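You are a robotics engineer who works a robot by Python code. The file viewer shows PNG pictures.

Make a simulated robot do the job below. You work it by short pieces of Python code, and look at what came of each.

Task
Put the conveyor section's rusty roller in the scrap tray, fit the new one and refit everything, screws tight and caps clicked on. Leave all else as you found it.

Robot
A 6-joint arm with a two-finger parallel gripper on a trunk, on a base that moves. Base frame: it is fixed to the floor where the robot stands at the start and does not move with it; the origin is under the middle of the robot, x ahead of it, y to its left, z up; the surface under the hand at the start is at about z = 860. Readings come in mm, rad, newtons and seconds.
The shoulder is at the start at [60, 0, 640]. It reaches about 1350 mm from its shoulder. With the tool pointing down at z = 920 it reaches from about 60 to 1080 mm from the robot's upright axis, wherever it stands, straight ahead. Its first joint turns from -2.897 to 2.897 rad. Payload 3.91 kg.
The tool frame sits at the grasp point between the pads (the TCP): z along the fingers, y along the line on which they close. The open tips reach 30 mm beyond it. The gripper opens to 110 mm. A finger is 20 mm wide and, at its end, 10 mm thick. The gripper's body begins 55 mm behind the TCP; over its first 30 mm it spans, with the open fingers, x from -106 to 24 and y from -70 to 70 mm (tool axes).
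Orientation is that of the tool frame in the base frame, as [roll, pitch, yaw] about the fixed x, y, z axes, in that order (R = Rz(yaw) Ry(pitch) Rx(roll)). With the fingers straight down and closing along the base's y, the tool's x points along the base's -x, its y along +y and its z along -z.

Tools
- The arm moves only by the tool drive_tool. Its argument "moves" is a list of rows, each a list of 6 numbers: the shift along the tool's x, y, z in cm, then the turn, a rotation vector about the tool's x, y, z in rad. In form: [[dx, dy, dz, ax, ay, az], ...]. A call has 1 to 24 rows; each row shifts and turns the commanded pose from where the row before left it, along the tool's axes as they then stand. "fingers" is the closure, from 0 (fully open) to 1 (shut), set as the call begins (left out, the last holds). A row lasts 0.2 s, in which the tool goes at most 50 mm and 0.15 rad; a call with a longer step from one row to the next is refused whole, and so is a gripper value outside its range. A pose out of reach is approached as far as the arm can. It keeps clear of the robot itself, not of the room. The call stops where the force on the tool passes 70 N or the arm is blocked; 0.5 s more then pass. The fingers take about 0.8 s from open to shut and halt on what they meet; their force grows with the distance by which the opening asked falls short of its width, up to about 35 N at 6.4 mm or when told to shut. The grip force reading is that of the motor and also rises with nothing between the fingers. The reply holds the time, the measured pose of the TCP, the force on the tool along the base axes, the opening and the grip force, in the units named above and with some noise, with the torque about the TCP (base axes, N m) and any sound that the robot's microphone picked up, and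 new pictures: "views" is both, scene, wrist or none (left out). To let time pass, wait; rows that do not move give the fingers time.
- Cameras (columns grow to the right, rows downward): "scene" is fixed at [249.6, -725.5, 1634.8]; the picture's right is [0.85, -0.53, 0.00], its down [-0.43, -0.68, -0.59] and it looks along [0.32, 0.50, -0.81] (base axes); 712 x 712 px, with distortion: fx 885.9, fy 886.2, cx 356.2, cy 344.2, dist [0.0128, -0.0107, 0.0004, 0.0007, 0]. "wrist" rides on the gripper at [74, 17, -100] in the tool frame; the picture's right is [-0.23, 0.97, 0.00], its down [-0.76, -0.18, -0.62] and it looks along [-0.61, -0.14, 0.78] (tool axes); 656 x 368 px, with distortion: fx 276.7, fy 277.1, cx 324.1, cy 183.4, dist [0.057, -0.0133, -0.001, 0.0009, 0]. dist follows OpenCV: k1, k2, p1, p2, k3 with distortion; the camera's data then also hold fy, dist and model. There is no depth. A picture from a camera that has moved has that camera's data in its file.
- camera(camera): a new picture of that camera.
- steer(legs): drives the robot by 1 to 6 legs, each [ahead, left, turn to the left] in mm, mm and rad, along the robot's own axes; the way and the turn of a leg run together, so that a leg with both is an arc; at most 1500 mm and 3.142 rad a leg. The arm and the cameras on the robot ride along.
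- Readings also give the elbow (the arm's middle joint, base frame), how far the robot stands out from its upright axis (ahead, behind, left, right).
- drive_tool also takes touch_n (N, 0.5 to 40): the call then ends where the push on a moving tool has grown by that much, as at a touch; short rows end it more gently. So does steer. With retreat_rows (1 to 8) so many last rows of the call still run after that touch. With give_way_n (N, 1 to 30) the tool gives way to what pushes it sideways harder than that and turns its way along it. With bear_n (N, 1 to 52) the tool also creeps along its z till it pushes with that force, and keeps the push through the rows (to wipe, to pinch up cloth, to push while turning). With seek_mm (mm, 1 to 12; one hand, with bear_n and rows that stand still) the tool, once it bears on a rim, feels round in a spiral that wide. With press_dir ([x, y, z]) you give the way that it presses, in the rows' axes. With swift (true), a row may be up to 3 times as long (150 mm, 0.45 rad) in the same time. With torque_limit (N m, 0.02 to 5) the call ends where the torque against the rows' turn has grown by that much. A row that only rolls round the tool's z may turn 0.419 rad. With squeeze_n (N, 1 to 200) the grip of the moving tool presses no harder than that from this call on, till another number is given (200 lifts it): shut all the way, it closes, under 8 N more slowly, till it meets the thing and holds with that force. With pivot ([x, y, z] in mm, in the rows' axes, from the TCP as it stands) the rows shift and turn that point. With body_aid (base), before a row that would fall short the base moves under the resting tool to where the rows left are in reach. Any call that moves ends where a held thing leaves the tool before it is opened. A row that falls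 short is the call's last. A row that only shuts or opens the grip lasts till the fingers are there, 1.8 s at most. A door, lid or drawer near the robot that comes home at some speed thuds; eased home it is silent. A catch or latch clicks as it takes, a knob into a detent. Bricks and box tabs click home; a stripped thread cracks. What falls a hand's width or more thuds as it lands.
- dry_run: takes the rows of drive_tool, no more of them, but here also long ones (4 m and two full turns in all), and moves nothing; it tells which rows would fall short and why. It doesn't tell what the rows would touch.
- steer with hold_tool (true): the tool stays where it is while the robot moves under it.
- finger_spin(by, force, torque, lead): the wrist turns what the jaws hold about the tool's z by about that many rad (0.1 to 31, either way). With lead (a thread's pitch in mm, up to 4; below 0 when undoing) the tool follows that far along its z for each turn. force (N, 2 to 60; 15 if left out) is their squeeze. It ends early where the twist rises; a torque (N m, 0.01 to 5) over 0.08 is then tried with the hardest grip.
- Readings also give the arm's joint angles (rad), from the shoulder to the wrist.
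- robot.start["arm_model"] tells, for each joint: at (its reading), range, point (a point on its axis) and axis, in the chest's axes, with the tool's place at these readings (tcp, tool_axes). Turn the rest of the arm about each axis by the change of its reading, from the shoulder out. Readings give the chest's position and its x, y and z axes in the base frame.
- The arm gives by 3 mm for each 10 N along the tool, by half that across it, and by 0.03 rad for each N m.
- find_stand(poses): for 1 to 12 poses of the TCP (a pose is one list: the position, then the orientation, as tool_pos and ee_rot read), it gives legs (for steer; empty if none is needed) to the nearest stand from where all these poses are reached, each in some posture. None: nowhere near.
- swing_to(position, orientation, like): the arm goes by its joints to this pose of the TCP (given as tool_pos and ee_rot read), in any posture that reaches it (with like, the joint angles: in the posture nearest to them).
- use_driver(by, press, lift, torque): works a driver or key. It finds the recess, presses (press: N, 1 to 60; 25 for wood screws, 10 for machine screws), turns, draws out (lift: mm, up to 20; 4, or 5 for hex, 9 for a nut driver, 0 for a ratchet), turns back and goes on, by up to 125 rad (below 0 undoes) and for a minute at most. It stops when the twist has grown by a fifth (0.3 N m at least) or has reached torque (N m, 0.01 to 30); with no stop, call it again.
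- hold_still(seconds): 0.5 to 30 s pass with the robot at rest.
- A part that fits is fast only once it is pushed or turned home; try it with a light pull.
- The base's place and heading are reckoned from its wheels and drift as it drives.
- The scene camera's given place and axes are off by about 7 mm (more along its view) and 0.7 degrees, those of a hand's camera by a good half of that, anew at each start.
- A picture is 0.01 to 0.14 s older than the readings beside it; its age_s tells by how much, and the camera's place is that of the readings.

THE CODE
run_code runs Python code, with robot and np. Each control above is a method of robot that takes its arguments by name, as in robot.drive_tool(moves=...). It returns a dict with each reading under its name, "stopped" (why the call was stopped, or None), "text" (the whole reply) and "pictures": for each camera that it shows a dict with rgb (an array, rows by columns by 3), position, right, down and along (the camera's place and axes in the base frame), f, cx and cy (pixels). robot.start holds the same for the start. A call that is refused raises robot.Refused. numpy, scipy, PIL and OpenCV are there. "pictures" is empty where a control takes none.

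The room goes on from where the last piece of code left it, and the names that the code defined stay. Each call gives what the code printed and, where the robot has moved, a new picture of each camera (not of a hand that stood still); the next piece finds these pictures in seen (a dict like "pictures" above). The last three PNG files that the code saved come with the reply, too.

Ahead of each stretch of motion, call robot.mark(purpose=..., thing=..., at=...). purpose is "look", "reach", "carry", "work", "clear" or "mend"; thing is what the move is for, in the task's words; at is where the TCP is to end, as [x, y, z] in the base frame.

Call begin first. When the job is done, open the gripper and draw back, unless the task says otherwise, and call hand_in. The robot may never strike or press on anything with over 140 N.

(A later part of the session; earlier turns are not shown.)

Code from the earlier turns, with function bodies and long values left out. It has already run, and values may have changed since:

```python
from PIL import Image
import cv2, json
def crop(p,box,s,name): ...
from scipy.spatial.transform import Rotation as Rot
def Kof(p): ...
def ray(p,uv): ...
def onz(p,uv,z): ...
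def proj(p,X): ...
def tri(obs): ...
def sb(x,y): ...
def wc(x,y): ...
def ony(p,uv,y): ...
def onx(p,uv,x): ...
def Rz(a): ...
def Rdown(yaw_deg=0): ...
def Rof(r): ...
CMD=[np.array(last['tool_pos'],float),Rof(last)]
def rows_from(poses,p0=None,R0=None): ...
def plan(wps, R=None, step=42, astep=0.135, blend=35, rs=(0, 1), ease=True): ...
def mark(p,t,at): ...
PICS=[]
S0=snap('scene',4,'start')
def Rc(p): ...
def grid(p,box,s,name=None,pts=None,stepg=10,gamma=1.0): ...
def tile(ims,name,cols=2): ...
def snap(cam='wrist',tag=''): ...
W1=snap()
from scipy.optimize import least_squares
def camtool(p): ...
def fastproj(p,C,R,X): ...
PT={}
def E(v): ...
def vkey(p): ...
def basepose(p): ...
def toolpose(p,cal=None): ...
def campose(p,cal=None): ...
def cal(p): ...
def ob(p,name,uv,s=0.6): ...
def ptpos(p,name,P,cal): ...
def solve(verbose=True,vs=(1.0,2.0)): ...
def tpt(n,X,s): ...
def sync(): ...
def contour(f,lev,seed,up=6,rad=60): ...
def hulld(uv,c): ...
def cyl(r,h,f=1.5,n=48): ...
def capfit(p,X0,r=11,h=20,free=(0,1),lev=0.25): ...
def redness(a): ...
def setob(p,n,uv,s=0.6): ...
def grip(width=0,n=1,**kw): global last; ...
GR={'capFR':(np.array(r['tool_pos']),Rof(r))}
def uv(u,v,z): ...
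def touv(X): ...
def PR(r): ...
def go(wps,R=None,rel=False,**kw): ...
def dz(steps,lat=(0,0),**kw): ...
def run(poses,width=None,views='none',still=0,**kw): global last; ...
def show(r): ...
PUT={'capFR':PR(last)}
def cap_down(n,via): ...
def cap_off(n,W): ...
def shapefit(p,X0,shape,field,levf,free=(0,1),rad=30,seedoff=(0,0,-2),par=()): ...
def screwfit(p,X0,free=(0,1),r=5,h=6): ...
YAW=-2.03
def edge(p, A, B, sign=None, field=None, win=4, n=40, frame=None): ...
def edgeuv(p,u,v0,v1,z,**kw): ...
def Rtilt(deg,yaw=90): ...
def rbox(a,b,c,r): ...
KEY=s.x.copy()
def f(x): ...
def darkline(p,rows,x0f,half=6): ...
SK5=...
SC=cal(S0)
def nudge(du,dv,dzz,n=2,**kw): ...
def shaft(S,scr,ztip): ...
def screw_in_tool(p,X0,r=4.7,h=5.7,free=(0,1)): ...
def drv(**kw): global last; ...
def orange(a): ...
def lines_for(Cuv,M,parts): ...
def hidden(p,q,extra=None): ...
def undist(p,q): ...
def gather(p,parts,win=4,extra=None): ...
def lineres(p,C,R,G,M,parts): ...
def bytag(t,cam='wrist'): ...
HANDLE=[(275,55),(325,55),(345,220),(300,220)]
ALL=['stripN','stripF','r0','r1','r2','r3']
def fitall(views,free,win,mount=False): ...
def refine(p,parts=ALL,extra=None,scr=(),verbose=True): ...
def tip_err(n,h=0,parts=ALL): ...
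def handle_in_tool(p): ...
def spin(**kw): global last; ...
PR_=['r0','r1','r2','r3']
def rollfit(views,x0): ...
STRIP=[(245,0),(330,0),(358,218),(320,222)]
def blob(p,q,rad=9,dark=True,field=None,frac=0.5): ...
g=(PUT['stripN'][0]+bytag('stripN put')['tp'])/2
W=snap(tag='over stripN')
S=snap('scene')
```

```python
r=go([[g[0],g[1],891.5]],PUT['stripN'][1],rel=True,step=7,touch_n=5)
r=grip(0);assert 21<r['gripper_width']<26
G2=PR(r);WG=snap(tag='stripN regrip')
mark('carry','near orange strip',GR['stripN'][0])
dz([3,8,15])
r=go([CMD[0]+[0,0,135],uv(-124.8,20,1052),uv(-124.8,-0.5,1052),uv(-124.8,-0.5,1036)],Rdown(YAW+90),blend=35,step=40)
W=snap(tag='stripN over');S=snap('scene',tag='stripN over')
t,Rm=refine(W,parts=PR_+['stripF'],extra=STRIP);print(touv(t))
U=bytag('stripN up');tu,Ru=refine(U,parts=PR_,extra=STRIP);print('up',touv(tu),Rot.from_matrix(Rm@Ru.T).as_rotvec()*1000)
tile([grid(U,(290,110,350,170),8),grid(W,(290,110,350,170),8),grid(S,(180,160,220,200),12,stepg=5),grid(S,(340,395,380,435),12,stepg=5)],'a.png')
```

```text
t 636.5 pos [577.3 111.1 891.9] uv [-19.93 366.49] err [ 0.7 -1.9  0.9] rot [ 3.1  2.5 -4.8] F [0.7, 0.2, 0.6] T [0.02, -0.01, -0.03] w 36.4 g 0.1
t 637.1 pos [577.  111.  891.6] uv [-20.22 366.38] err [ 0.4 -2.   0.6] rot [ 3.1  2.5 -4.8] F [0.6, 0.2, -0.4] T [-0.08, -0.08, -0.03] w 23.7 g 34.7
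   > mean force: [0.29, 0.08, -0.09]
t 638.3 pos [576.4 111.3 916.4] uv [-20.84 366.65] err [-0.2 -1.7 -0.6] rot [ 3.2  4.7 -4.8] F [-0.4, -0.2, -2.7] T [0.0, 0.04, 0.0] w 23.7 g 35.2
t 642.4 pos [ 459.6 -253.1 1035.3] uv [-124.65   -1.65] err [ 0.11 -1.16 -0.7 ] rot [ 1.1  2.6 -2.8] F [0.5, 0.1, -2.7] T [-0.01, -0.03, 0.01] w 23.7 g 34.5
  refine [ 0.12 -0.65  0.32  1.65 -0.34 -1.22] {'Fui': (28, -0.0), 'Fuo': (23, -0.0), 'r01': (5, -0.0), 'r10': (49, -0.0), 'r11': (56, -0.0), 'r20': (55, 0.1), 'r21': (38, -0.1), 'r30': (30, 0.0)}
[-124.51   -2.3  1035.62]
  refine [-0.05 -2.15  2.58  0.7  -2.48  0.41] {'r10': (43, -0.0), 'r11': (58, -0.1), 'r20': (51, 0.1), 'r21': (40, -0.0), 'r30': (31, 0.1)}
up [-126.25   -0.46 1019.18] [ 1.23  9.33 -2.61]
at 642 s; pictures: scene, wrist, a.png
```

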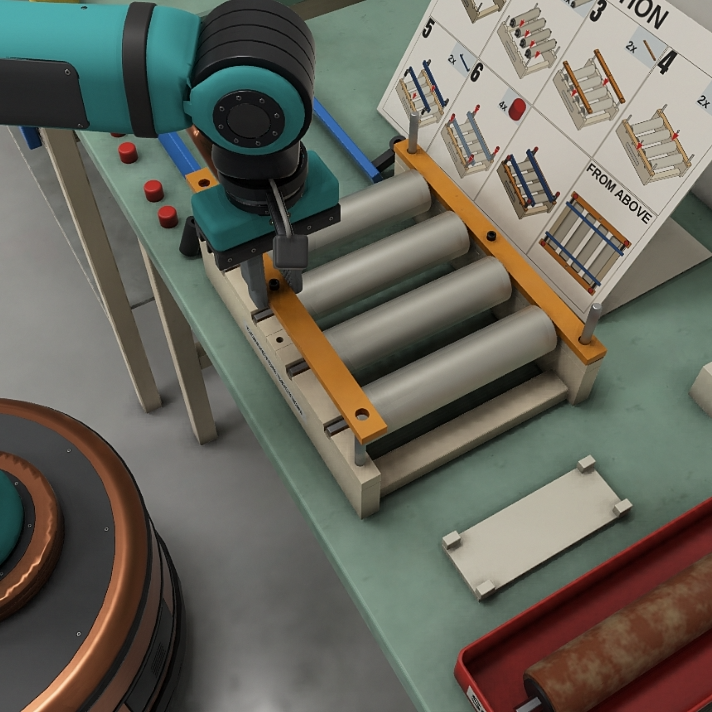

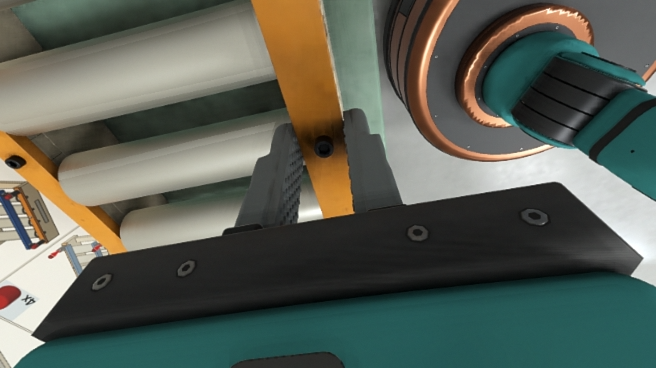

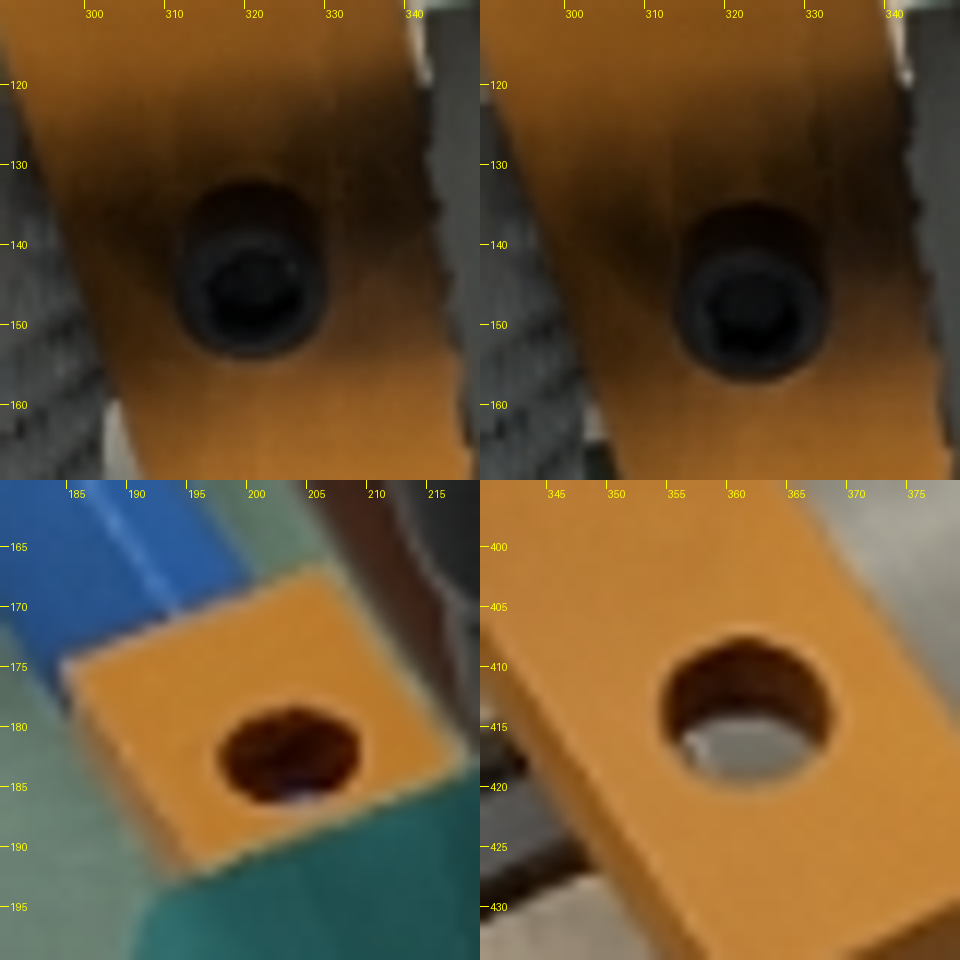

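```python
zt=t[2]-22.0
H=[touv(onz(SC,q,zt)) for q in((203.6,182.6),(361.7,413.8))];print(H)
PN_=[touv(onz(SC,q,995.5)) for q in((204.2,194.4),(359.6,424.0))];print(PN_)
print([a-b for a,b in zip(PN_,H)])
```

```text
[array([-124.23,  152.46, 1013.62]), array([-124.14, -156.71, 1013.62])]
[array([-125.05,  155.32,  995.5 ]), array([-124.96, -154.84,  995.5 ])]
[array([ -0.82,   2.85, -18.12]), array([ -0.83,   1.88, -18.12])]
at 642 s; pictures: none, as the robot has not moved
```

```python
r=dz([-2,-3,-2,-2,-2,-3,-4]+[-5]*8+[-3,-3,-2,-2,-2,-1.5,-1.5,-1,-1],lat=(-0.6,2.0),touch_n=7)
W=snap();S=snap('scene')
t,Rm=refine(W,parts=PR_+['stripF'],extra=STRIP);print(touv(t))
tile([grid(bytag('stripN gripped'),(290,110,350,170),8),grid(W,(290,110,350,170),8),grid(S,(180,190,240,250),8),grid(S,(330,430,390,490),8)],'a.png')
```

```text
t 644.3 pos [ 458.7 -249.9 1023.6] uv [-125.67    1.51] err [-0.19  0.04  0.  ] rot [ 1.1  1.6 -0.8] F [3.4, -1.4, -2.7] T [-0.07, -0.08, -0.16] w 23.7 g 34.8
   > stopped in row 7: the force on the tool changed by as much as was asked; the commanded pose now lies on the row's line, as far along as the tool got
  refine [-0.1  -1.56  2.11  1.8  -1.57 -1.82] {'Fui': (23, 0.0), 'Fuo': (19, -0.1), 'r10': (44, -0.0), 'r11': (57, -0.0), 'r20': (56, 0.1), 'r21': (40, -0.0), 'r30': (31, 0.1)}
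[-125.71   -0.05 1025.71]
at 644 s; pictures: scene, wrist, a.png
```

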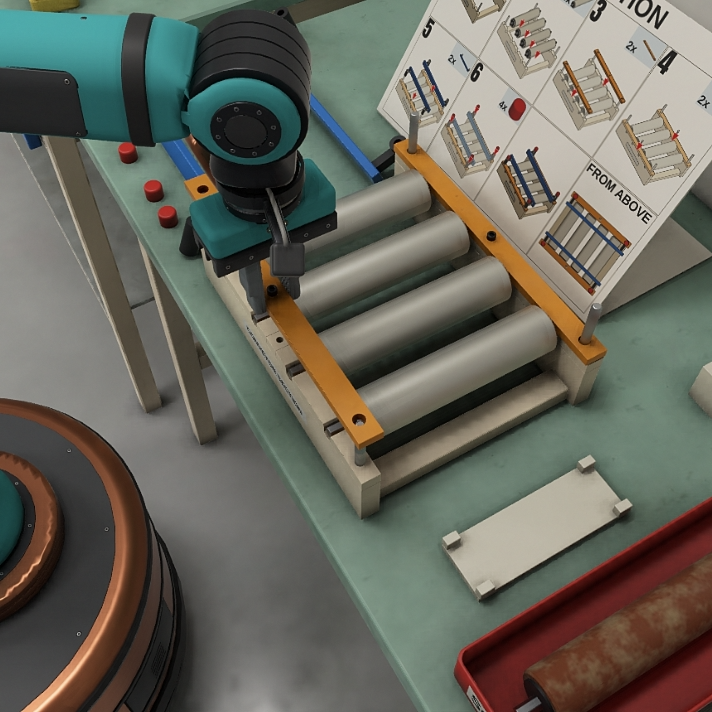

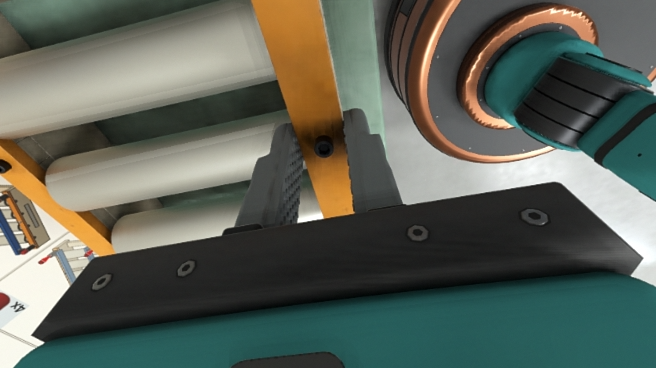

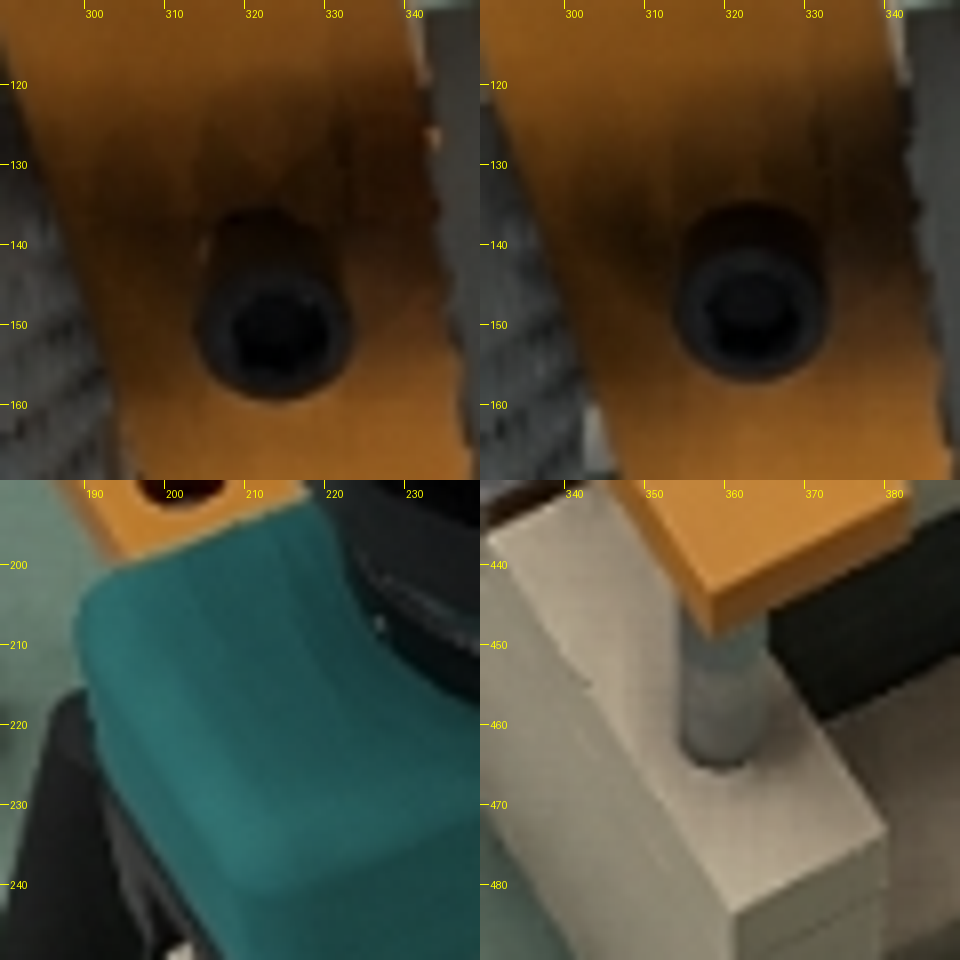

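```python
r=dz([-0.3,-1,-2,-3,-4]+[-5]*7+[-3,-3,-2,-2,-2,-1.5,-1.5,-1,-1,-1,-1],lat=(1.4,-0.6),touch_n=8)
W=snap();S=snap('scene')
t,Rm=refine(W,parts=PR_+['stripF'],extra=STRIP);print(touv(t))
tile([grid(bytag('stripN gripped'),(290,110,350,170),8),grid(W,(290,110,350,170),8),grid(S,(180,190,240,250),8),grid(S,(330,430,390,490),8)],'a.png')
```

```text
t 649.1 pos [ 459.6 -249.8  963.2] uv [-124.77    1.64] err [-0.69  0.74  3.9 ] rot [ 0.1  1.6 -2.8] F [-0.8, -0.1, 3.3] T [-0.05, -0.05, -0.04] w 23.7 g 34.6
  refine [ 0.12 -1.87  1.5   1.79 -0.97 -0.83] {'Fui': (8, -0.1), 'Fuo': (7, 0.0), 'r10': (34, -0.0), 'r11': (45, -0.1), 'r20': (50, 0.1), 'r21': (11, -0.0)}
[-124.59   -0.22  964.7 ]
at 649 s; pictures: scene, wrist, a.png
```

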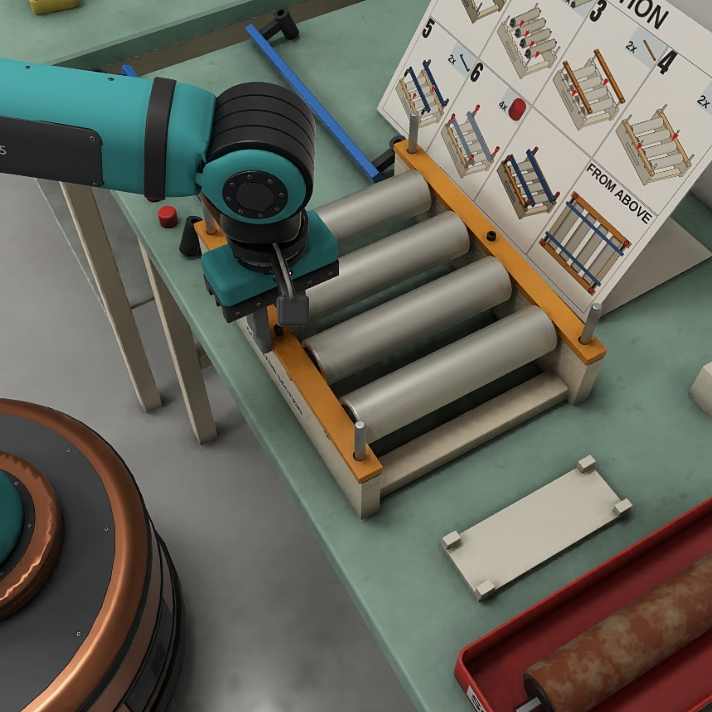

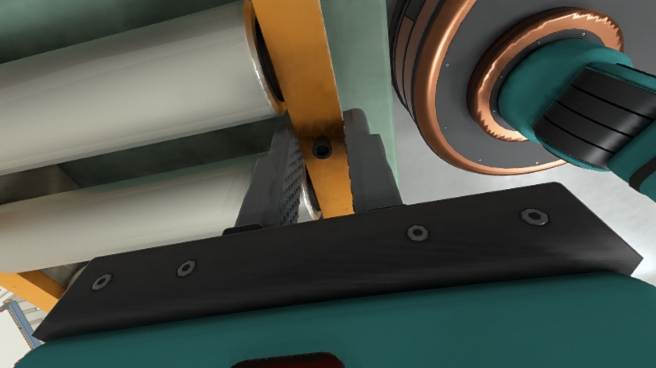

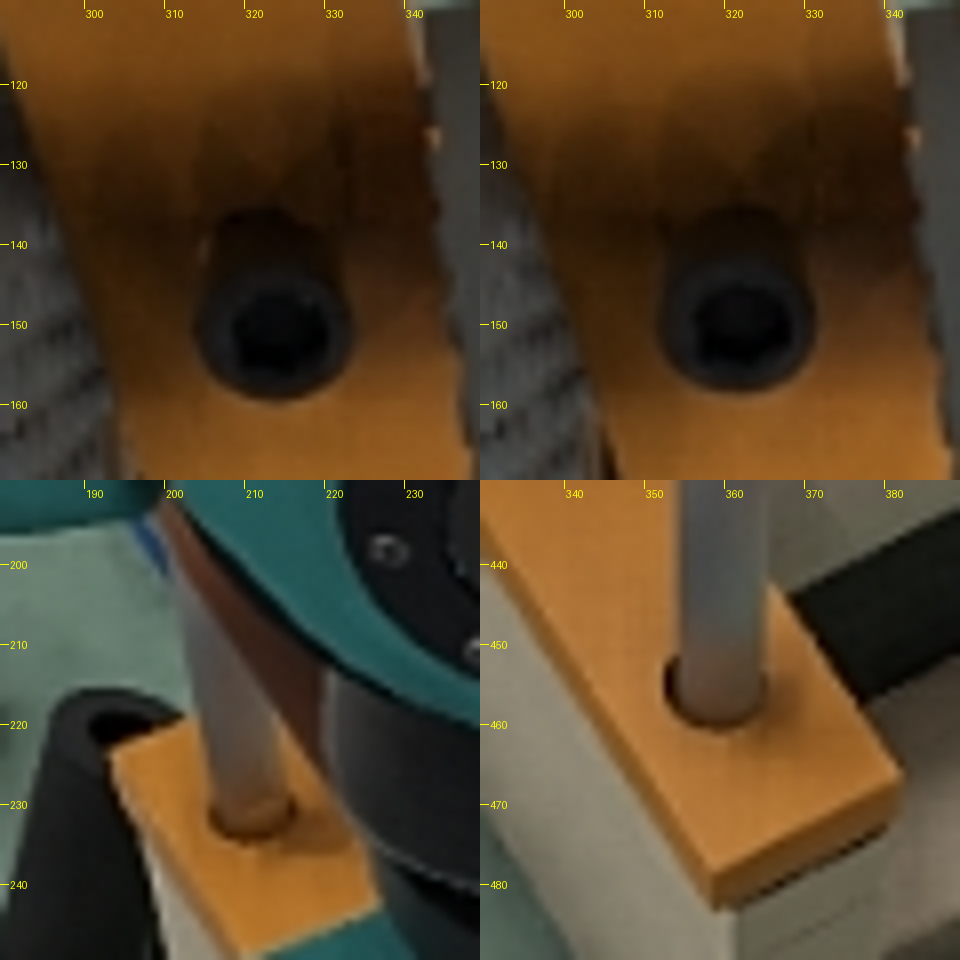

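```python
dz([1.2,0.3],width=32)
mark('reach','near screw',[459.6,-251.5,977.6])
W=snap();t,Rm=refine(W,parts=ALL);print(touv(t))
d=np.array([-124.8,0.1,977.6])-touv(t);p=CMD[0].copy();R=CMD[1].copy();e=Rz(np.radians(YAW))@d
r=run([(p+e*k,R) for k in (.35,.75,1)])
W=snap();S=snap('scene');t,Rm=refine(W,parts=ALL);print(touv(t))
d=np.array([-124.8,0.1,977.6])-touv(t);print(d)
if np.abs(d).max()>1.2: nudge(d[0]*.7,d[1]*.7,d[2]*.7,n=1,width=20)
mark('work','near screw',CMD[0]+[0,0,-4])
r=spin(by=31,force=15,lead=1.0)
if 'stopped' not in r['text']: r=spin(by=12,force=15,lead=1.0)
W=snap();S=snap('scene')
```

```text
t 649.7 pos [ 459.1 -250.6  963.1] uv [-125.24    0.83] err [-1.19 -0.06  2.3 ] rot [ 1.1  3.6 -2.8] F [0.4, -0.8, 0.7] T [0.0, 0.04, -0.03] w 31.8 g 0.1
  refine [ 0.75 -1.12  0.12  1.83 -1.98 -0.41] {'Nui': (17, 0.6), 'Nuo': (13, -0.7), 'Fui': (8, -0.2), 'Fuo': (6, 0.0), 'r10': (33, -0.0), 'r11': (43, -0.0), 'r20': (48, 0.1), 'r21': (11, -0.0)}
[-124.46   -0.27  963.22]
t 650.6 pos [ 459.2 -250.2  977. ] uv [-125.16    1.23] err [-0.77 -0.04  1.82] rot [ 1.1  3.6 -2.8] F [-0.1, 0.4, -0.9] T [0.02, 0.01, -0.03] w 31.8 g 0.1
  refine [ 0.46 -1.51  0.99  2.   -2.58 -0.53] {'Nui': (26, 0.2), 'Nuo': (11, -0.8), 'Fui': (11, -0.2), 'Fuo': (9, -0.1), 'r10': (36, -0.0), 'r11': (51, -0.0), 'r20': (49, 0.1), 'r21': (38, -0.0)}
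[-124.64   -0.26  977.99]
[-0.16  0.36 -0.39]
t 716.7 pos [ 460.5 -251.7  975. ] uv [-123.8    -0.22] err [0. 0. 0.] rot [0. 0. 0.] F [0.8, -0.3, 0.2] T [-0.03, 0.01, 0.0] w 15.2 g 0.1
   > mean force: [-0.04, 0.04, 0.21]
   > fingers rolled: 23.562
   > strokes: 8
tool z [  -3.37   -6.41 -999.97] yaw 176.7341405677543 [0.559, -0.208, 0.0, 1.953, -0.007, 1.395, 2.642]
t 764.8 pos [ 460.  -249.6  973.5] uv [-124.38    1.86] err [0. 0. 0.] rot [0. 0. 0.] F [-0.2, 0.3, 0.0] T [0.0, 0.0, 0.01] w 15.5 g 0.1
   > mean force: [-0.15, 0.14, 0.19]
   > fingers rolled: 7.697
   > strokes: 6
   > stopped: it turns too hard, or the strokes slip, at about 0.17 N m
tool z [   6.77   -1.23 -999.98] yaw -64.72089161967837 [0.564, -0.211, 0.0, 1.957, 0.003, 1.388, 0.565]
at 765 s; pictures: scene, wrist
```

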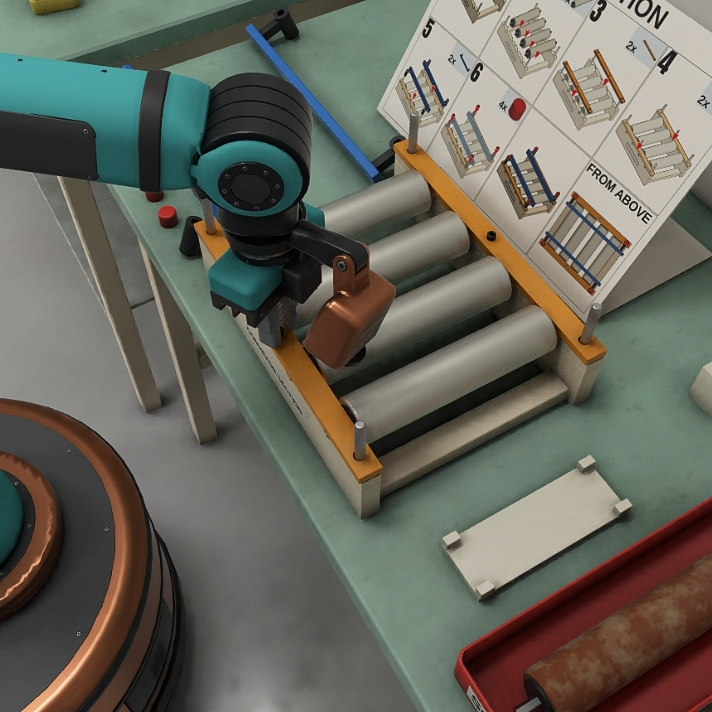

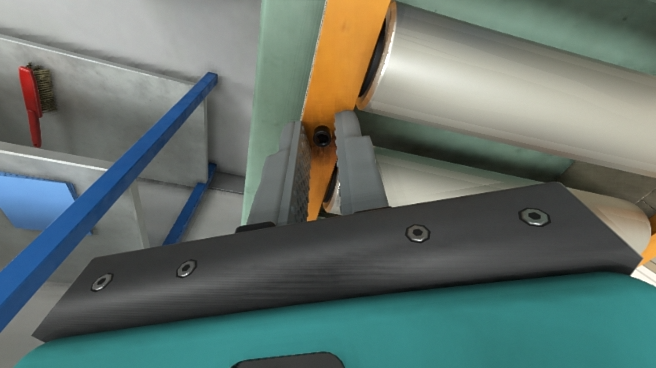

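```python
mark('clear','near screw',CMD[0]+[0,0,40])
dz([4,12],width=20)
mark('reach','hex key',[819.6,-503.9,983])
r=go([CMD[0]+[0,0,85],[690,-420,1085],[819.6,-503.9,1075],[819.6,-503.9,1018]],Rdown(88.1),blend=45,step=42,rs=(0.03,0.85),astep=0.148,width=36)
WK7=snap(tag='key above 2');S=snap('scene')
print(screwfit(S,PT['scrN'],free=(0,1),r=4.72,h=5.6),screwfit(S0,PT['scrN'],free=(0,1),r=4.72,h=5.6))
c=contour(redness(WK7['rgb']),0.2,proj(cal(WK7),[819,-503.3,975]),rad=100)
s=least_squares(lambda x:hulld(fastproj(WK7,*campose(WK7),np.array([x[0],x[1],KEY[2]])+rbox(*KEY[4:8])@Rz(x[2]).T),c),[819,-503,-0.03],loss='soft_l1',f_scale=.4,x_scale=[1,1,.01]);print(s.x,np.degrees(s.x[2]),np.std(s.fun));K2=s.x
grid(WK7,(270,20,370,130),8,'a.png',pts=proj(cal(WK7),[[802.4,-521.06,908],[803.39,-485.77,908]]))
```

```text
t 765.7 pos [ 460.5 -247.3  986.8] uv [-123.96    4.17] err [ 0.5  2.3 -2.7] rot [-0.9  1.8 -0. ] F [0.1, 0.1, 0.1] T [-0.05, 0.02, -0.01] w 19.6 g 0.1
t 771.5 pos [ 819.3 -504.2 1015.1] uv [ 243.72 -239.85] err [-0.3 -0.3 -2.9] rot [-0.  -0.6 -5. ] F [-0.2, -0.7, 0.7] T [0.04, -0.02, 0.0] w 35.7 g 0.0
(array([ 459.3 , -251.11,  947.07,    4.72,    5.6 ]), array([278.14, 329.72]), 0.09) (array([ 459.6 , -251.06,  947.07,    4.72,    5.6 ]), array([278.38, 329.55]), 0.1)
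[ 817.77 -504.5    -0.04] -2.2182704253679746 0.32580516496055956
at 772 s; pictures: scene, wrist, a.png
```

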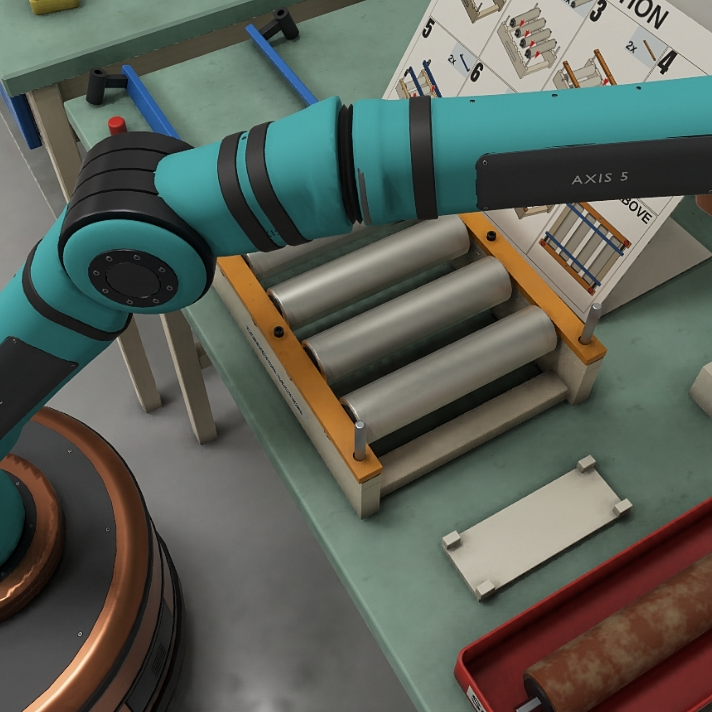

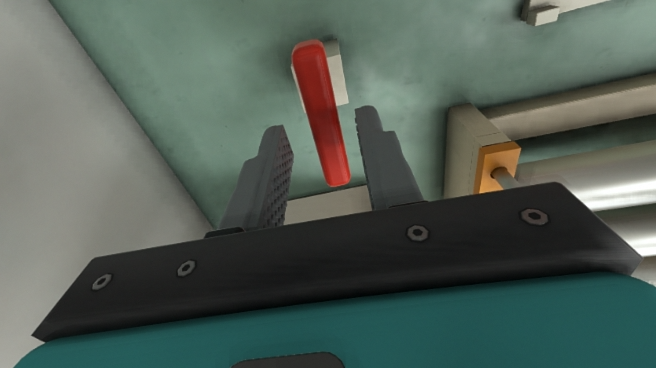

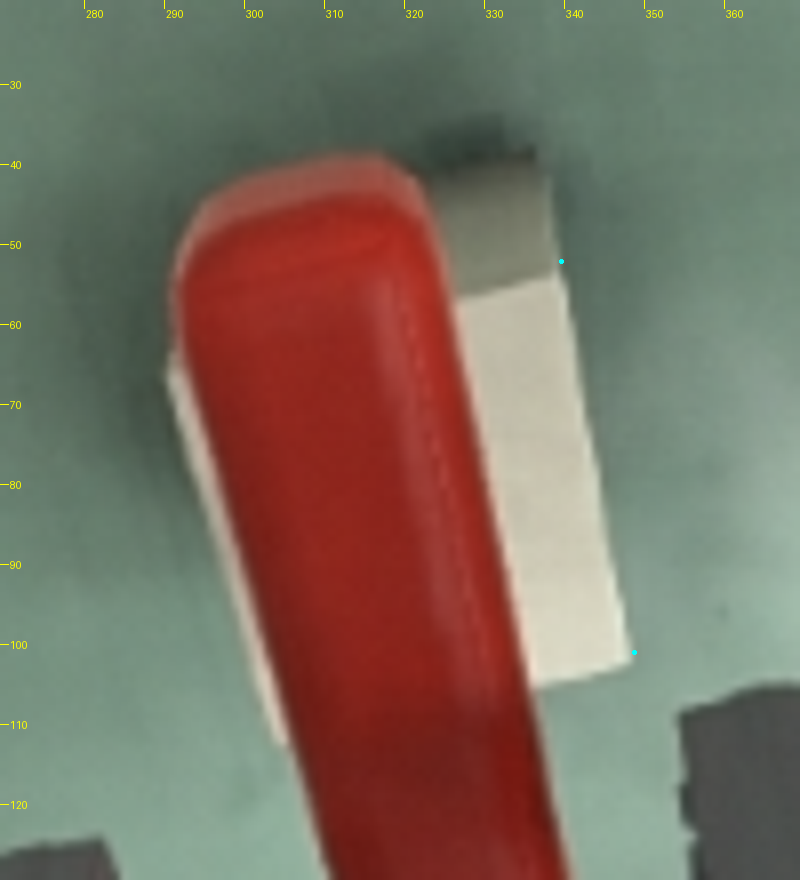

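```python
r=go([[820.6,-503.2,983]],Rdown(88.0),rel=True,step=14,width=32)
r=grip(0);GR['key2']=PR(r);assert 13<r['gripper_width']<18
snap(tag='key gripped 2')
s=PT['scrF'];mark('carry','hex key',[s[0],s[1],1076])
r=dz([4,8,12,16,18],touch_n=15);assert not r['stopped']
snap(tag='key out 2')
r=go([CMD[0]+[0,0,65],[s[0],s[1],1110],[s[0],s[1],1086]],Rdown(YAW+90),blend=40,step=44)
W=snap();S=snap('scene');t,Rm=refine(W,extra=HANDLE)
tile([grid(S,(478,205,512,247),20,pts=proj(SC,[t+Rm@[0,0,L] for L in (100,110,124)]),stepg=5),grid(W,(300,55,342,97),20,stepg=5)],'a.png')
```

```text
t 772.5 pos [ 818.8 -504.1  982.8] uv [ 243.21 -239.77] err [-2.1 -1.2 -3.1] rot [ 0.   1.  -8.3] F [-0.2, 0.1, -0.5] T [0.0, 0.0, 0.05] w 31.8 g 0.1
t 773.1 pos [ 819.1 -504.6  984. ] uv [ 243.53 -240.26] err [-1.8 -1.7 -1.9] rot [1.1 3.  2.7] F [0.5, 0.2, 0.6] T [0.01, -0.01, -0.01] w 15.0 g 34.9
   > mean force: [0.2, 0.18, 0.79]
t 775.9 pos [ 818.9 -505.7 1042. ] uv [ 243.37 -241.37] err [-2.  -2.8 -1.9] rot [-3.8  7.1 -7.4] F [0.0, 0.1, 0.2] T [-0.01, -0.03, 0.01] w 15.0 g 34.6
t 778.2 pos [ 711.1 -263.7 1085.8] uv [127.06  -3.34] err [ 2.18 -3.26 -0.2 ] rot [-3.7  7.7 -1.8] F [0.7, -0.4, -1.0] T [0.01, -0.01, -0.02] w 15.0 g 35.0
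  refine [-1.11  0.04 -0.55  1.15  0.16  0.22] {'Nui': (28, 0.1), 'Nuo': (17, -0.1), 'Fui': (15, -0.3), 'Fuo': (7, 0.5), 'r11': (35, -0.0), 'r20': (60, 0.1), 'r21': (56, -0.1), 'r30': (54, 0.0), 'r31': (52, -0.0)}
at 778 s; pictures: scene, wrist, a.png
```

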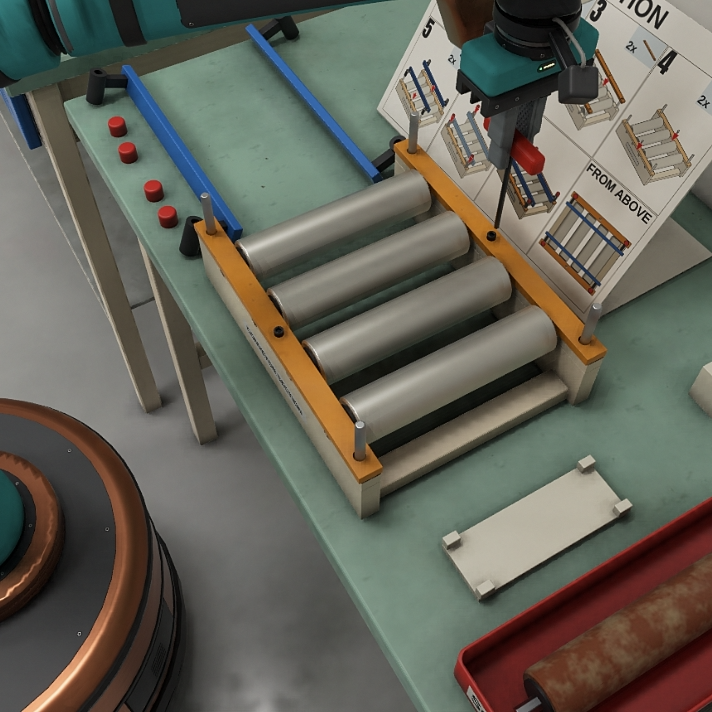

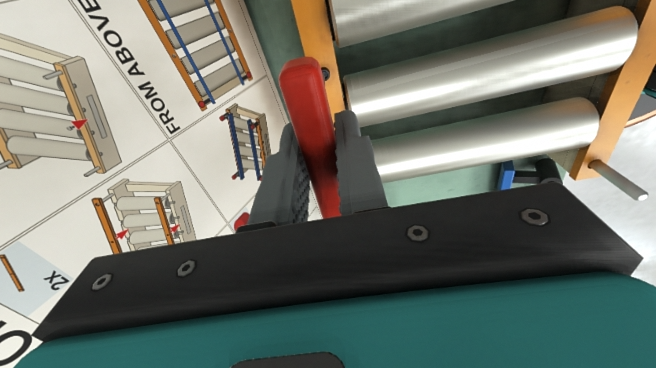

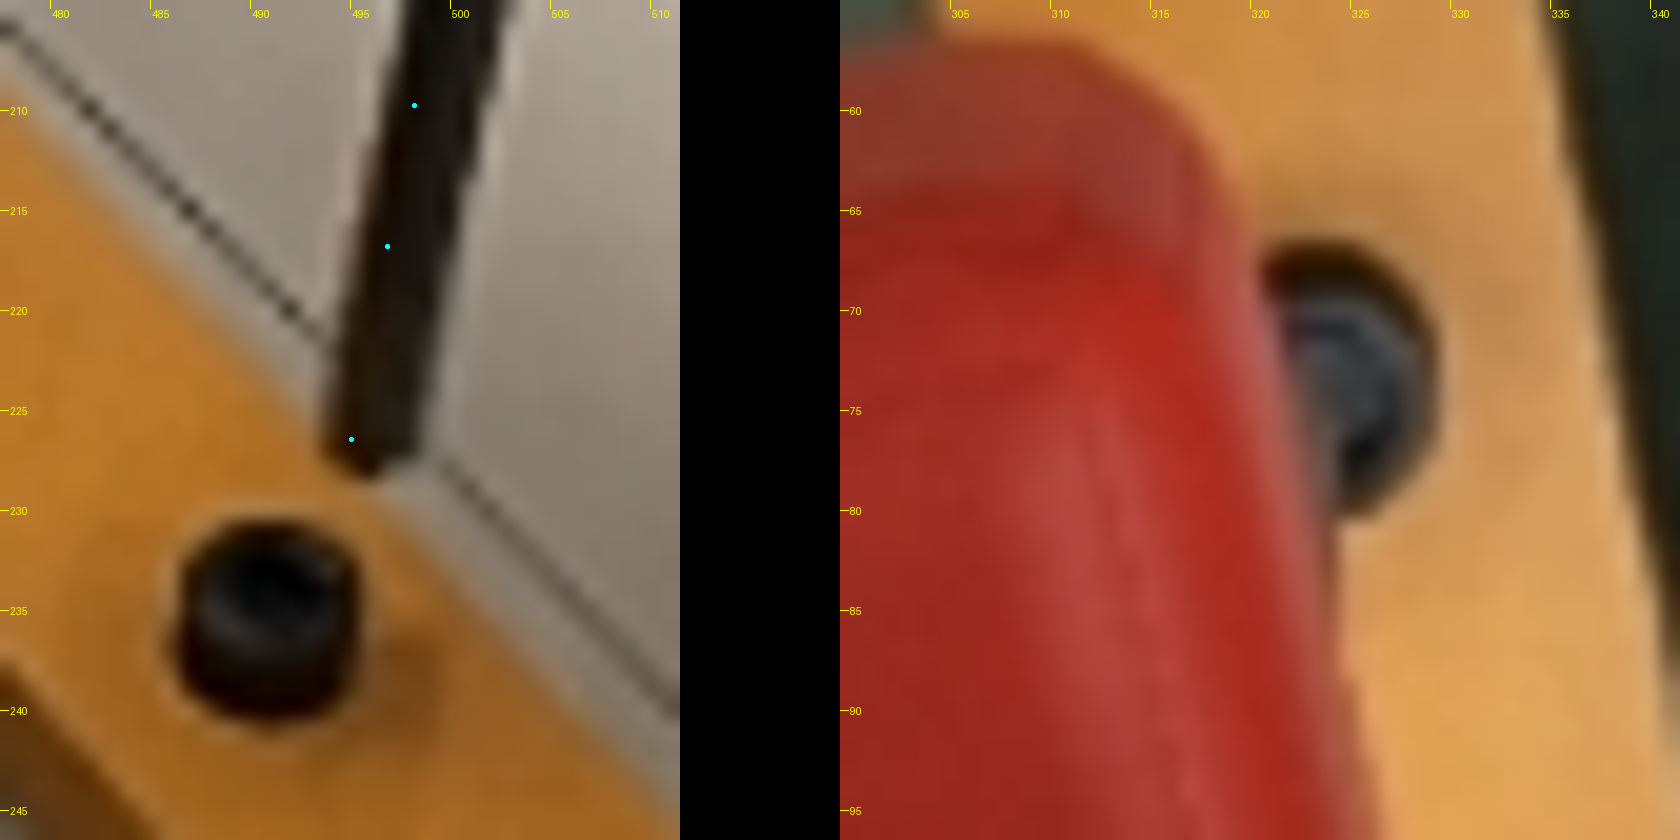

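```python
o,d=ray(SC,(496.05,226.7));o=Rm.T@(o-t);d=Rm.T@d
for L in (123,124,125): print(o+d*(L-o[2])/d[2])
TIP=o+d*(124.1-o[2])/d[2];print(TIP)
Rt=Rdown(YAW+90);goal=PT['scrF']+[0,0,6]-Rt@TIP
mark('work','far screw',goal)
p=CMD[0].copy();R=CMD[1].copy();dR=Rot.from_matrix(Rt@Rm.T).as_rotvec()
r=run([(p+(goal-t)*k,E(dR*k)@R) for k in (.4,.8,1)])
e,W,S=tip_err('scrF');print(shaft(S,PT['scrF'],950))
```

```text
[  1.5    0.01 123.  ]
[  0.78  -0.66 124.  ]
[  0.06  -1.34 125.  ]
[  0.71  -0.73 124.1 ]
t 779.2 pos [ 707.2 -257.8 1078.6] uv [122.96   2.42] err [ 0.06 -1.32  0.72] rot [-2.7  3.3 -3.3] F [-0.5, 0.0, -0.7] T [0.01, 0.04, -0.01] w 15.0 g 35.2
screw minus tip (u,v,z) [ 0.53 -1.13 -7.35] corr [ 0.08 -0.83 -0.12  0.7   0.98  0.03] tool z [   3.61    0.53 -999.99]
[-1.2 -1.1 -1.2 -1.3 -1.3 -1.4 -1.4]
at 779 s; pictures: scene, wrist
```

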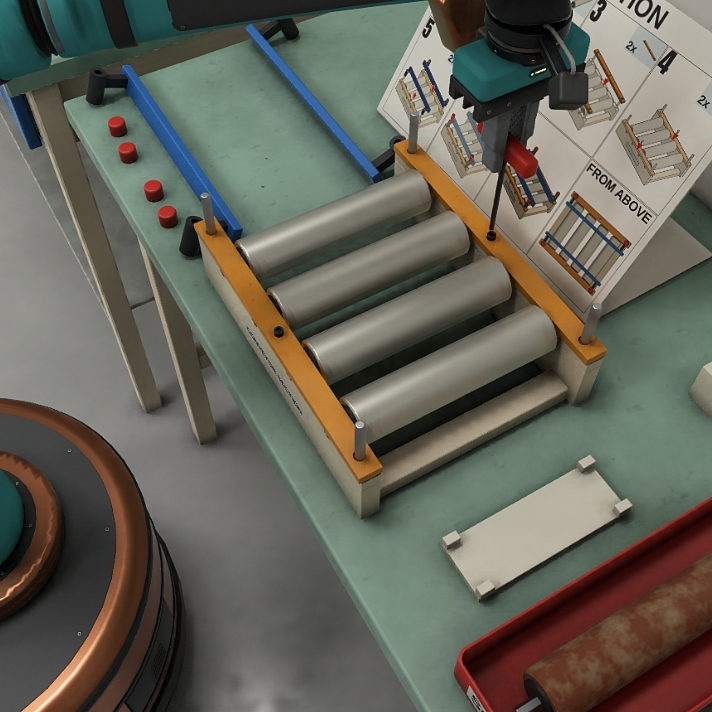

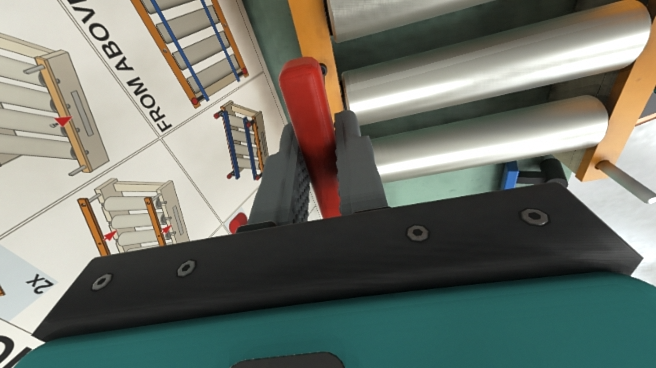

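```python
BL=onz(SC,(376.3,108.5),860);BR=onz(cal(W1),(363.5,78),860);print(BL,BR)
ex=(BR-BL)/np.linalg.norm(BR-BL);nrm=np.array([-ex[1],ex[0],0]);ey=nrm*np.sin(np.radians(25))+np.array([0,0,np.cos(np.radians(25))])
a_,b_=np.meshgrid(np.arange(-10,440,0.4),np.arange(340,-5,-0.4));X=BL+a_.ravel()[:,None]*ex+b_.ravel()[:,None]*ey
best=[]
for p in PICS:
    if p['cam']!='wrist': continue
    C,R=campose(p);P=BL+ex*370+ey*215;c=(P-C)@R
    if c[2]<50 or np.hypot(c[0],c[1])>1.4*c[2]: continue
    q=fastproj(p,C,R,P)
    if 20<q[0,0]<636 and 20<q[0,1]<340 and not hidden(p,q)[0]: best.append((c[2],p['id']))
print(sorted(best)[:12])
ims=[]
for p in [S]+[PICS[i] for _,i in sorted(best)[:3]]:
    q=fastproj(p,*campose(p),X).reshape(*a_.shape,2).astype(np.float32);ims.append(Image.fromarray(cv2.remap(p['rgb'],q[...,0],q[...,1],cv2.INTER_CUBIC)).resize((900,690)))
tile(ims,'a.png')
```

```text
[775.78  60.66 860.  ] [ 772.77 -361.12  860.  ]
[]
at 779 s; pictures: a.png
```

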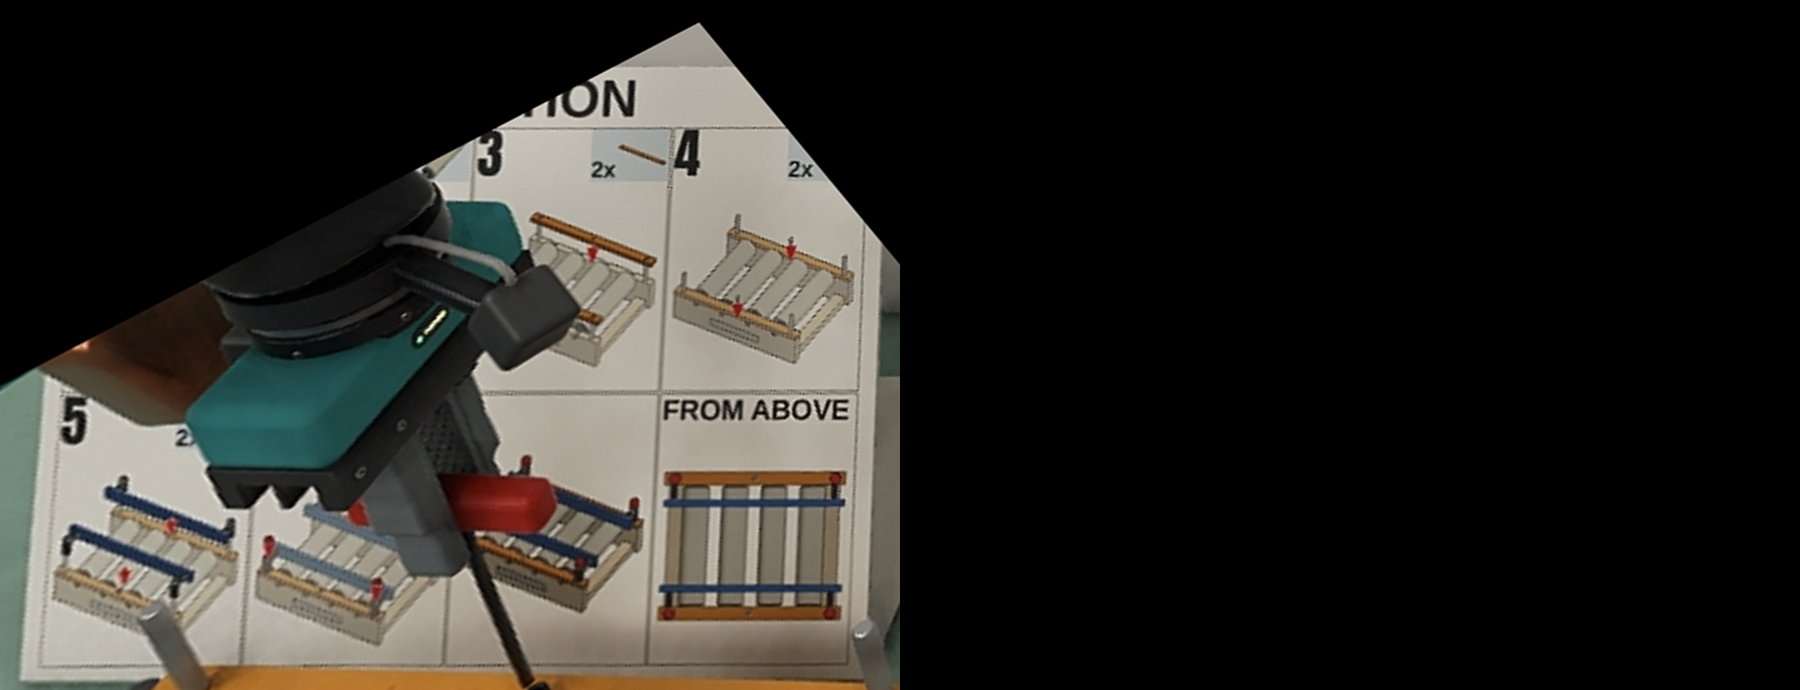

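```python
r=nudge(0.5,-1.0,-2.5,n=2)
e,W,S=tip_err('scrF');print(shaft(S,PT['scrF'],950))
if np.hypot(e[0],e[1])<1.2:
    r=drv(by=6.3,press=10,lift=5,torque=1.0)
    S=snap('scene');W=snap()
    grid(S,(470,195,520,250),16,'a.png')
```

```text
t 779.9 pos [ 709.1 -258.6 1072.6] uv [124.88   1.69] err [ 1.49 -1.1  -2.78] rot [-2.7  3.3 -3.3] F [-0.4, 0.1, 0.3] T [0.02, 0.01, 0.0] w 15.0 g 35.1
screw minus tip (u,v,z) [-0.45 -1.07 -2.9 ] corr [-0.65 -0.27  1.43  1.92  2.56  0.29] tool z [    2.03     1.75 -1000.  ]
[-0.4 -0.5 -0.4 -0.6 -0.5 -0.6 -0.9]
t 842.6 pos [ 712.9 -260.3 1072.9] uv [128.74   0.12] err [0. 0. 0.] rot [0. 0. 0.] F [-1.0, 0.0, 0.6] T [-0.04, 0.02, 0.01] w 14.9 g 35.1
   > mean force: [-0.05, 0.06, 3.56]
   > turned: 0.0
   > stopped: the bit has found no recess
tip [126.43  -1.49 948.83] tool z [ -17.37   -4.3  -999.84] yaw 32.11959307673453 [0.375, 0.188, 0.0, 1.344, -0.009, 1.621, -0.934]
at 843 s; pictures: scene, wrist, a.png
```

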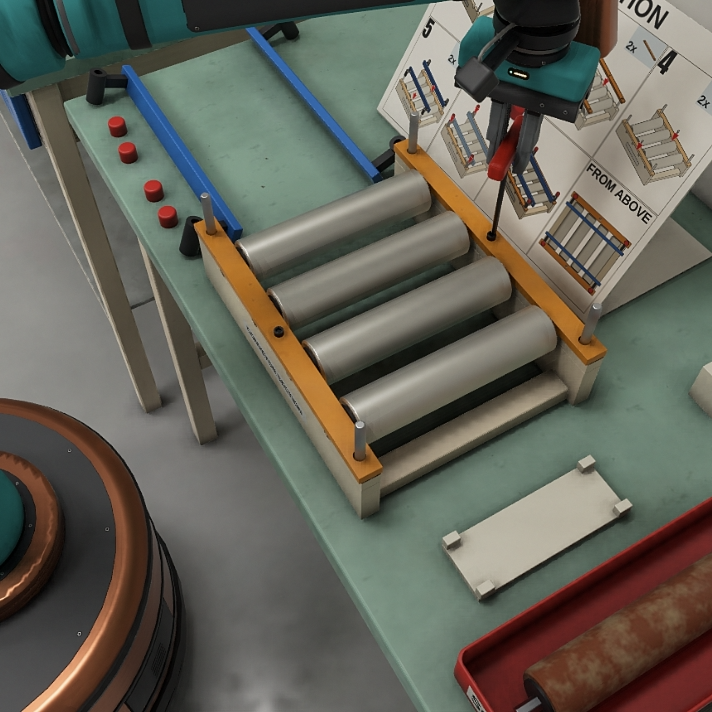

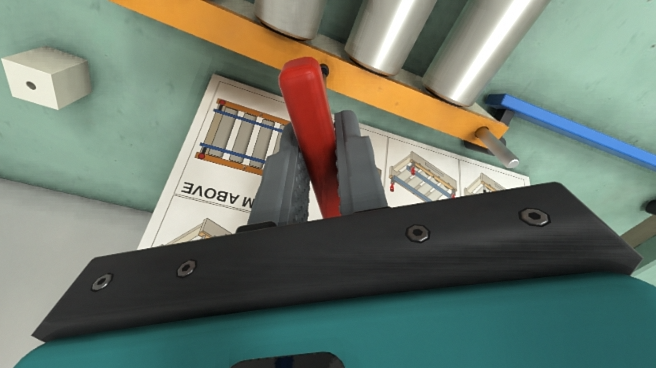

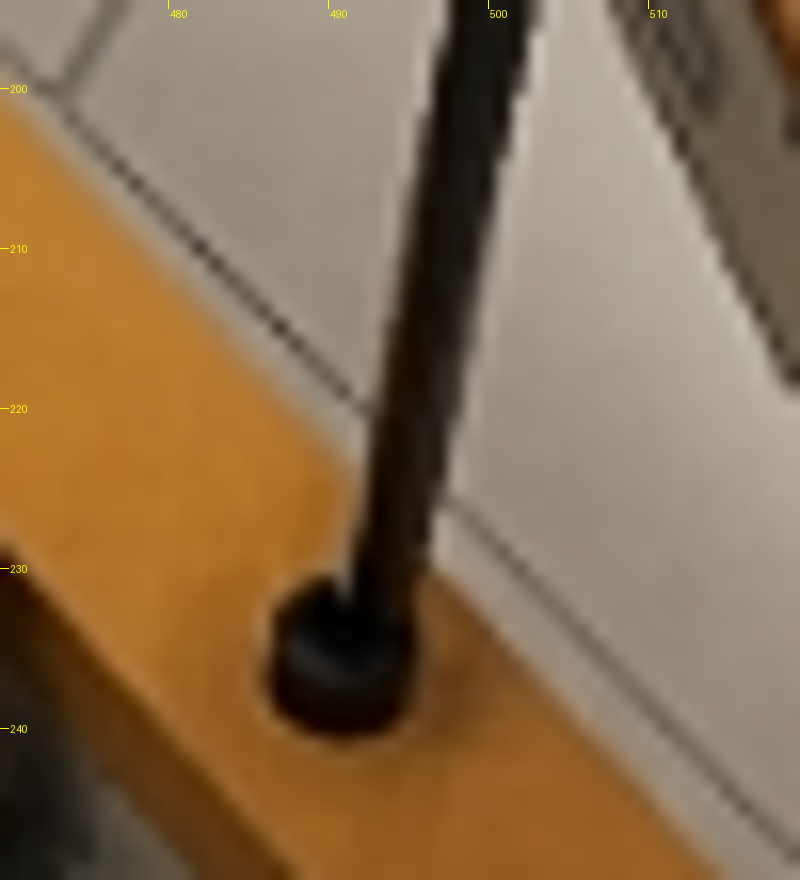

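```python
print([(p['id'],np.round(touv(p['tp'])).tolist(),round(np.degrees(np.arctan2(-p['tR'][1,0],-p['tR'][0,0]))),round(p['w'])) for p in PICS if p['cam']=='wrist' and abs(abs(touv(p['tp'])[0])-125)<6 and abs(touv(p['tp'])[1])<6 and p['tp'][2]<1000 and p['w']>12])
```

```text
[(92, [124.0, 0.0, 994.0], 88, 32), (94, [125.0, -2.0, 972.0], 88, 20), (98, [124.0, -1.0, 976.0], 88, 36), (100, [125.0, 0.0, 964.0], 88, 36), (101, [125.0, -0.0, 963.0], 88, 24), (103, [124.0, 1.0, 967.0], 88, 24), (112, [-123.0, -1.0, 989.0], 88, 38), (114, [-126.0, 2.0, 976.0], 88, 20), (115, [-125.0, 0.0, 980.0], 119, 17), (119, [-126.0, 1.0, 980.0], 88, 36), (120, [-124.0, -1.0, 964.0], 88, 36), (121, [-124.0, -1.0, 964.0], 88, 24), (151, [126.0, 1.0, 964.0], 88, 24), (153, [123.0, 1.0, 977.0], 88, 32), (155, [126.0, 1.0, 974.0], -173, 16), (157, [125.0, 1.0, 974.0], -60, 16), (166, [-125.0, 2.0, 963.0], 88, 24), (168, [-125.0, 1.0, 963.0], 88, 32), (169, [-125.0, 1.0, 977.0], 88, 32), (171, [-124.0, 2.0, 974.0], -65, 16)]
at 843 s; pictures: none, as the robot has not moved
```

```python
from PIL import ImageDraw
def topview(p,q,z,half=7,n=560,gain=None):
    c=onz(cal(p),q,z);g=np.linspace(-half,half,n);xx,yy=np.meshgrid(g,-g)
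    X=c+np.c_[xx.ravel(),yy.ravel(),np.zeros(n*n)]
    m=fastproj(p,*campose(p),X).reshape(n,n,2).astype(np.float32)
    a=cv2.remap(p['rgb'].astype(np.float32).mean(2),m[...,0],m[...,1],cv2.INTER_LANCZOS4)
    k=np.hypot(xx,yy)<4.2;lo,hi=np.percentile(a[k],[1,99])
    im=Image.fromarray(np.clip((a-lo)/(hi-lo)*230,0,255).astype(np.uint8)).convert('RGB');d=ImageDraw.Draw(im)
    for an in range(0,360,15):
        r0,r1=(5.6,6.6) if an%30==0 else (6.1,6.6);f=n/2/half;ca,sa=np.cos(np.radians(an)),np.sin(np.radians(an))
        d.line([n/2+r0*f*ca,n/2-r0*f*sa,n/2+r1*f*ca,n/2-r1*f*sa],fill=(255,0,0),width=2)
    return im
print([grid(PICS[i],(305,120,340,155),10).size for i in (114,171)])
tile([topview(PICS[94],(323,141.5),948.6),topview(PICS[92],(321.8,119.5),948.6),topview(PICS[114],(321,135),948),topview(PICS[112],(327,123.5),948),topview(PICS[157],(321.7,137),947),topview(PICS[171],(322.5,137),947)],'a.png',cols=3)
```

```text
[(350, 350), (350, 350)]
at 843 s; pictures: a.png
```

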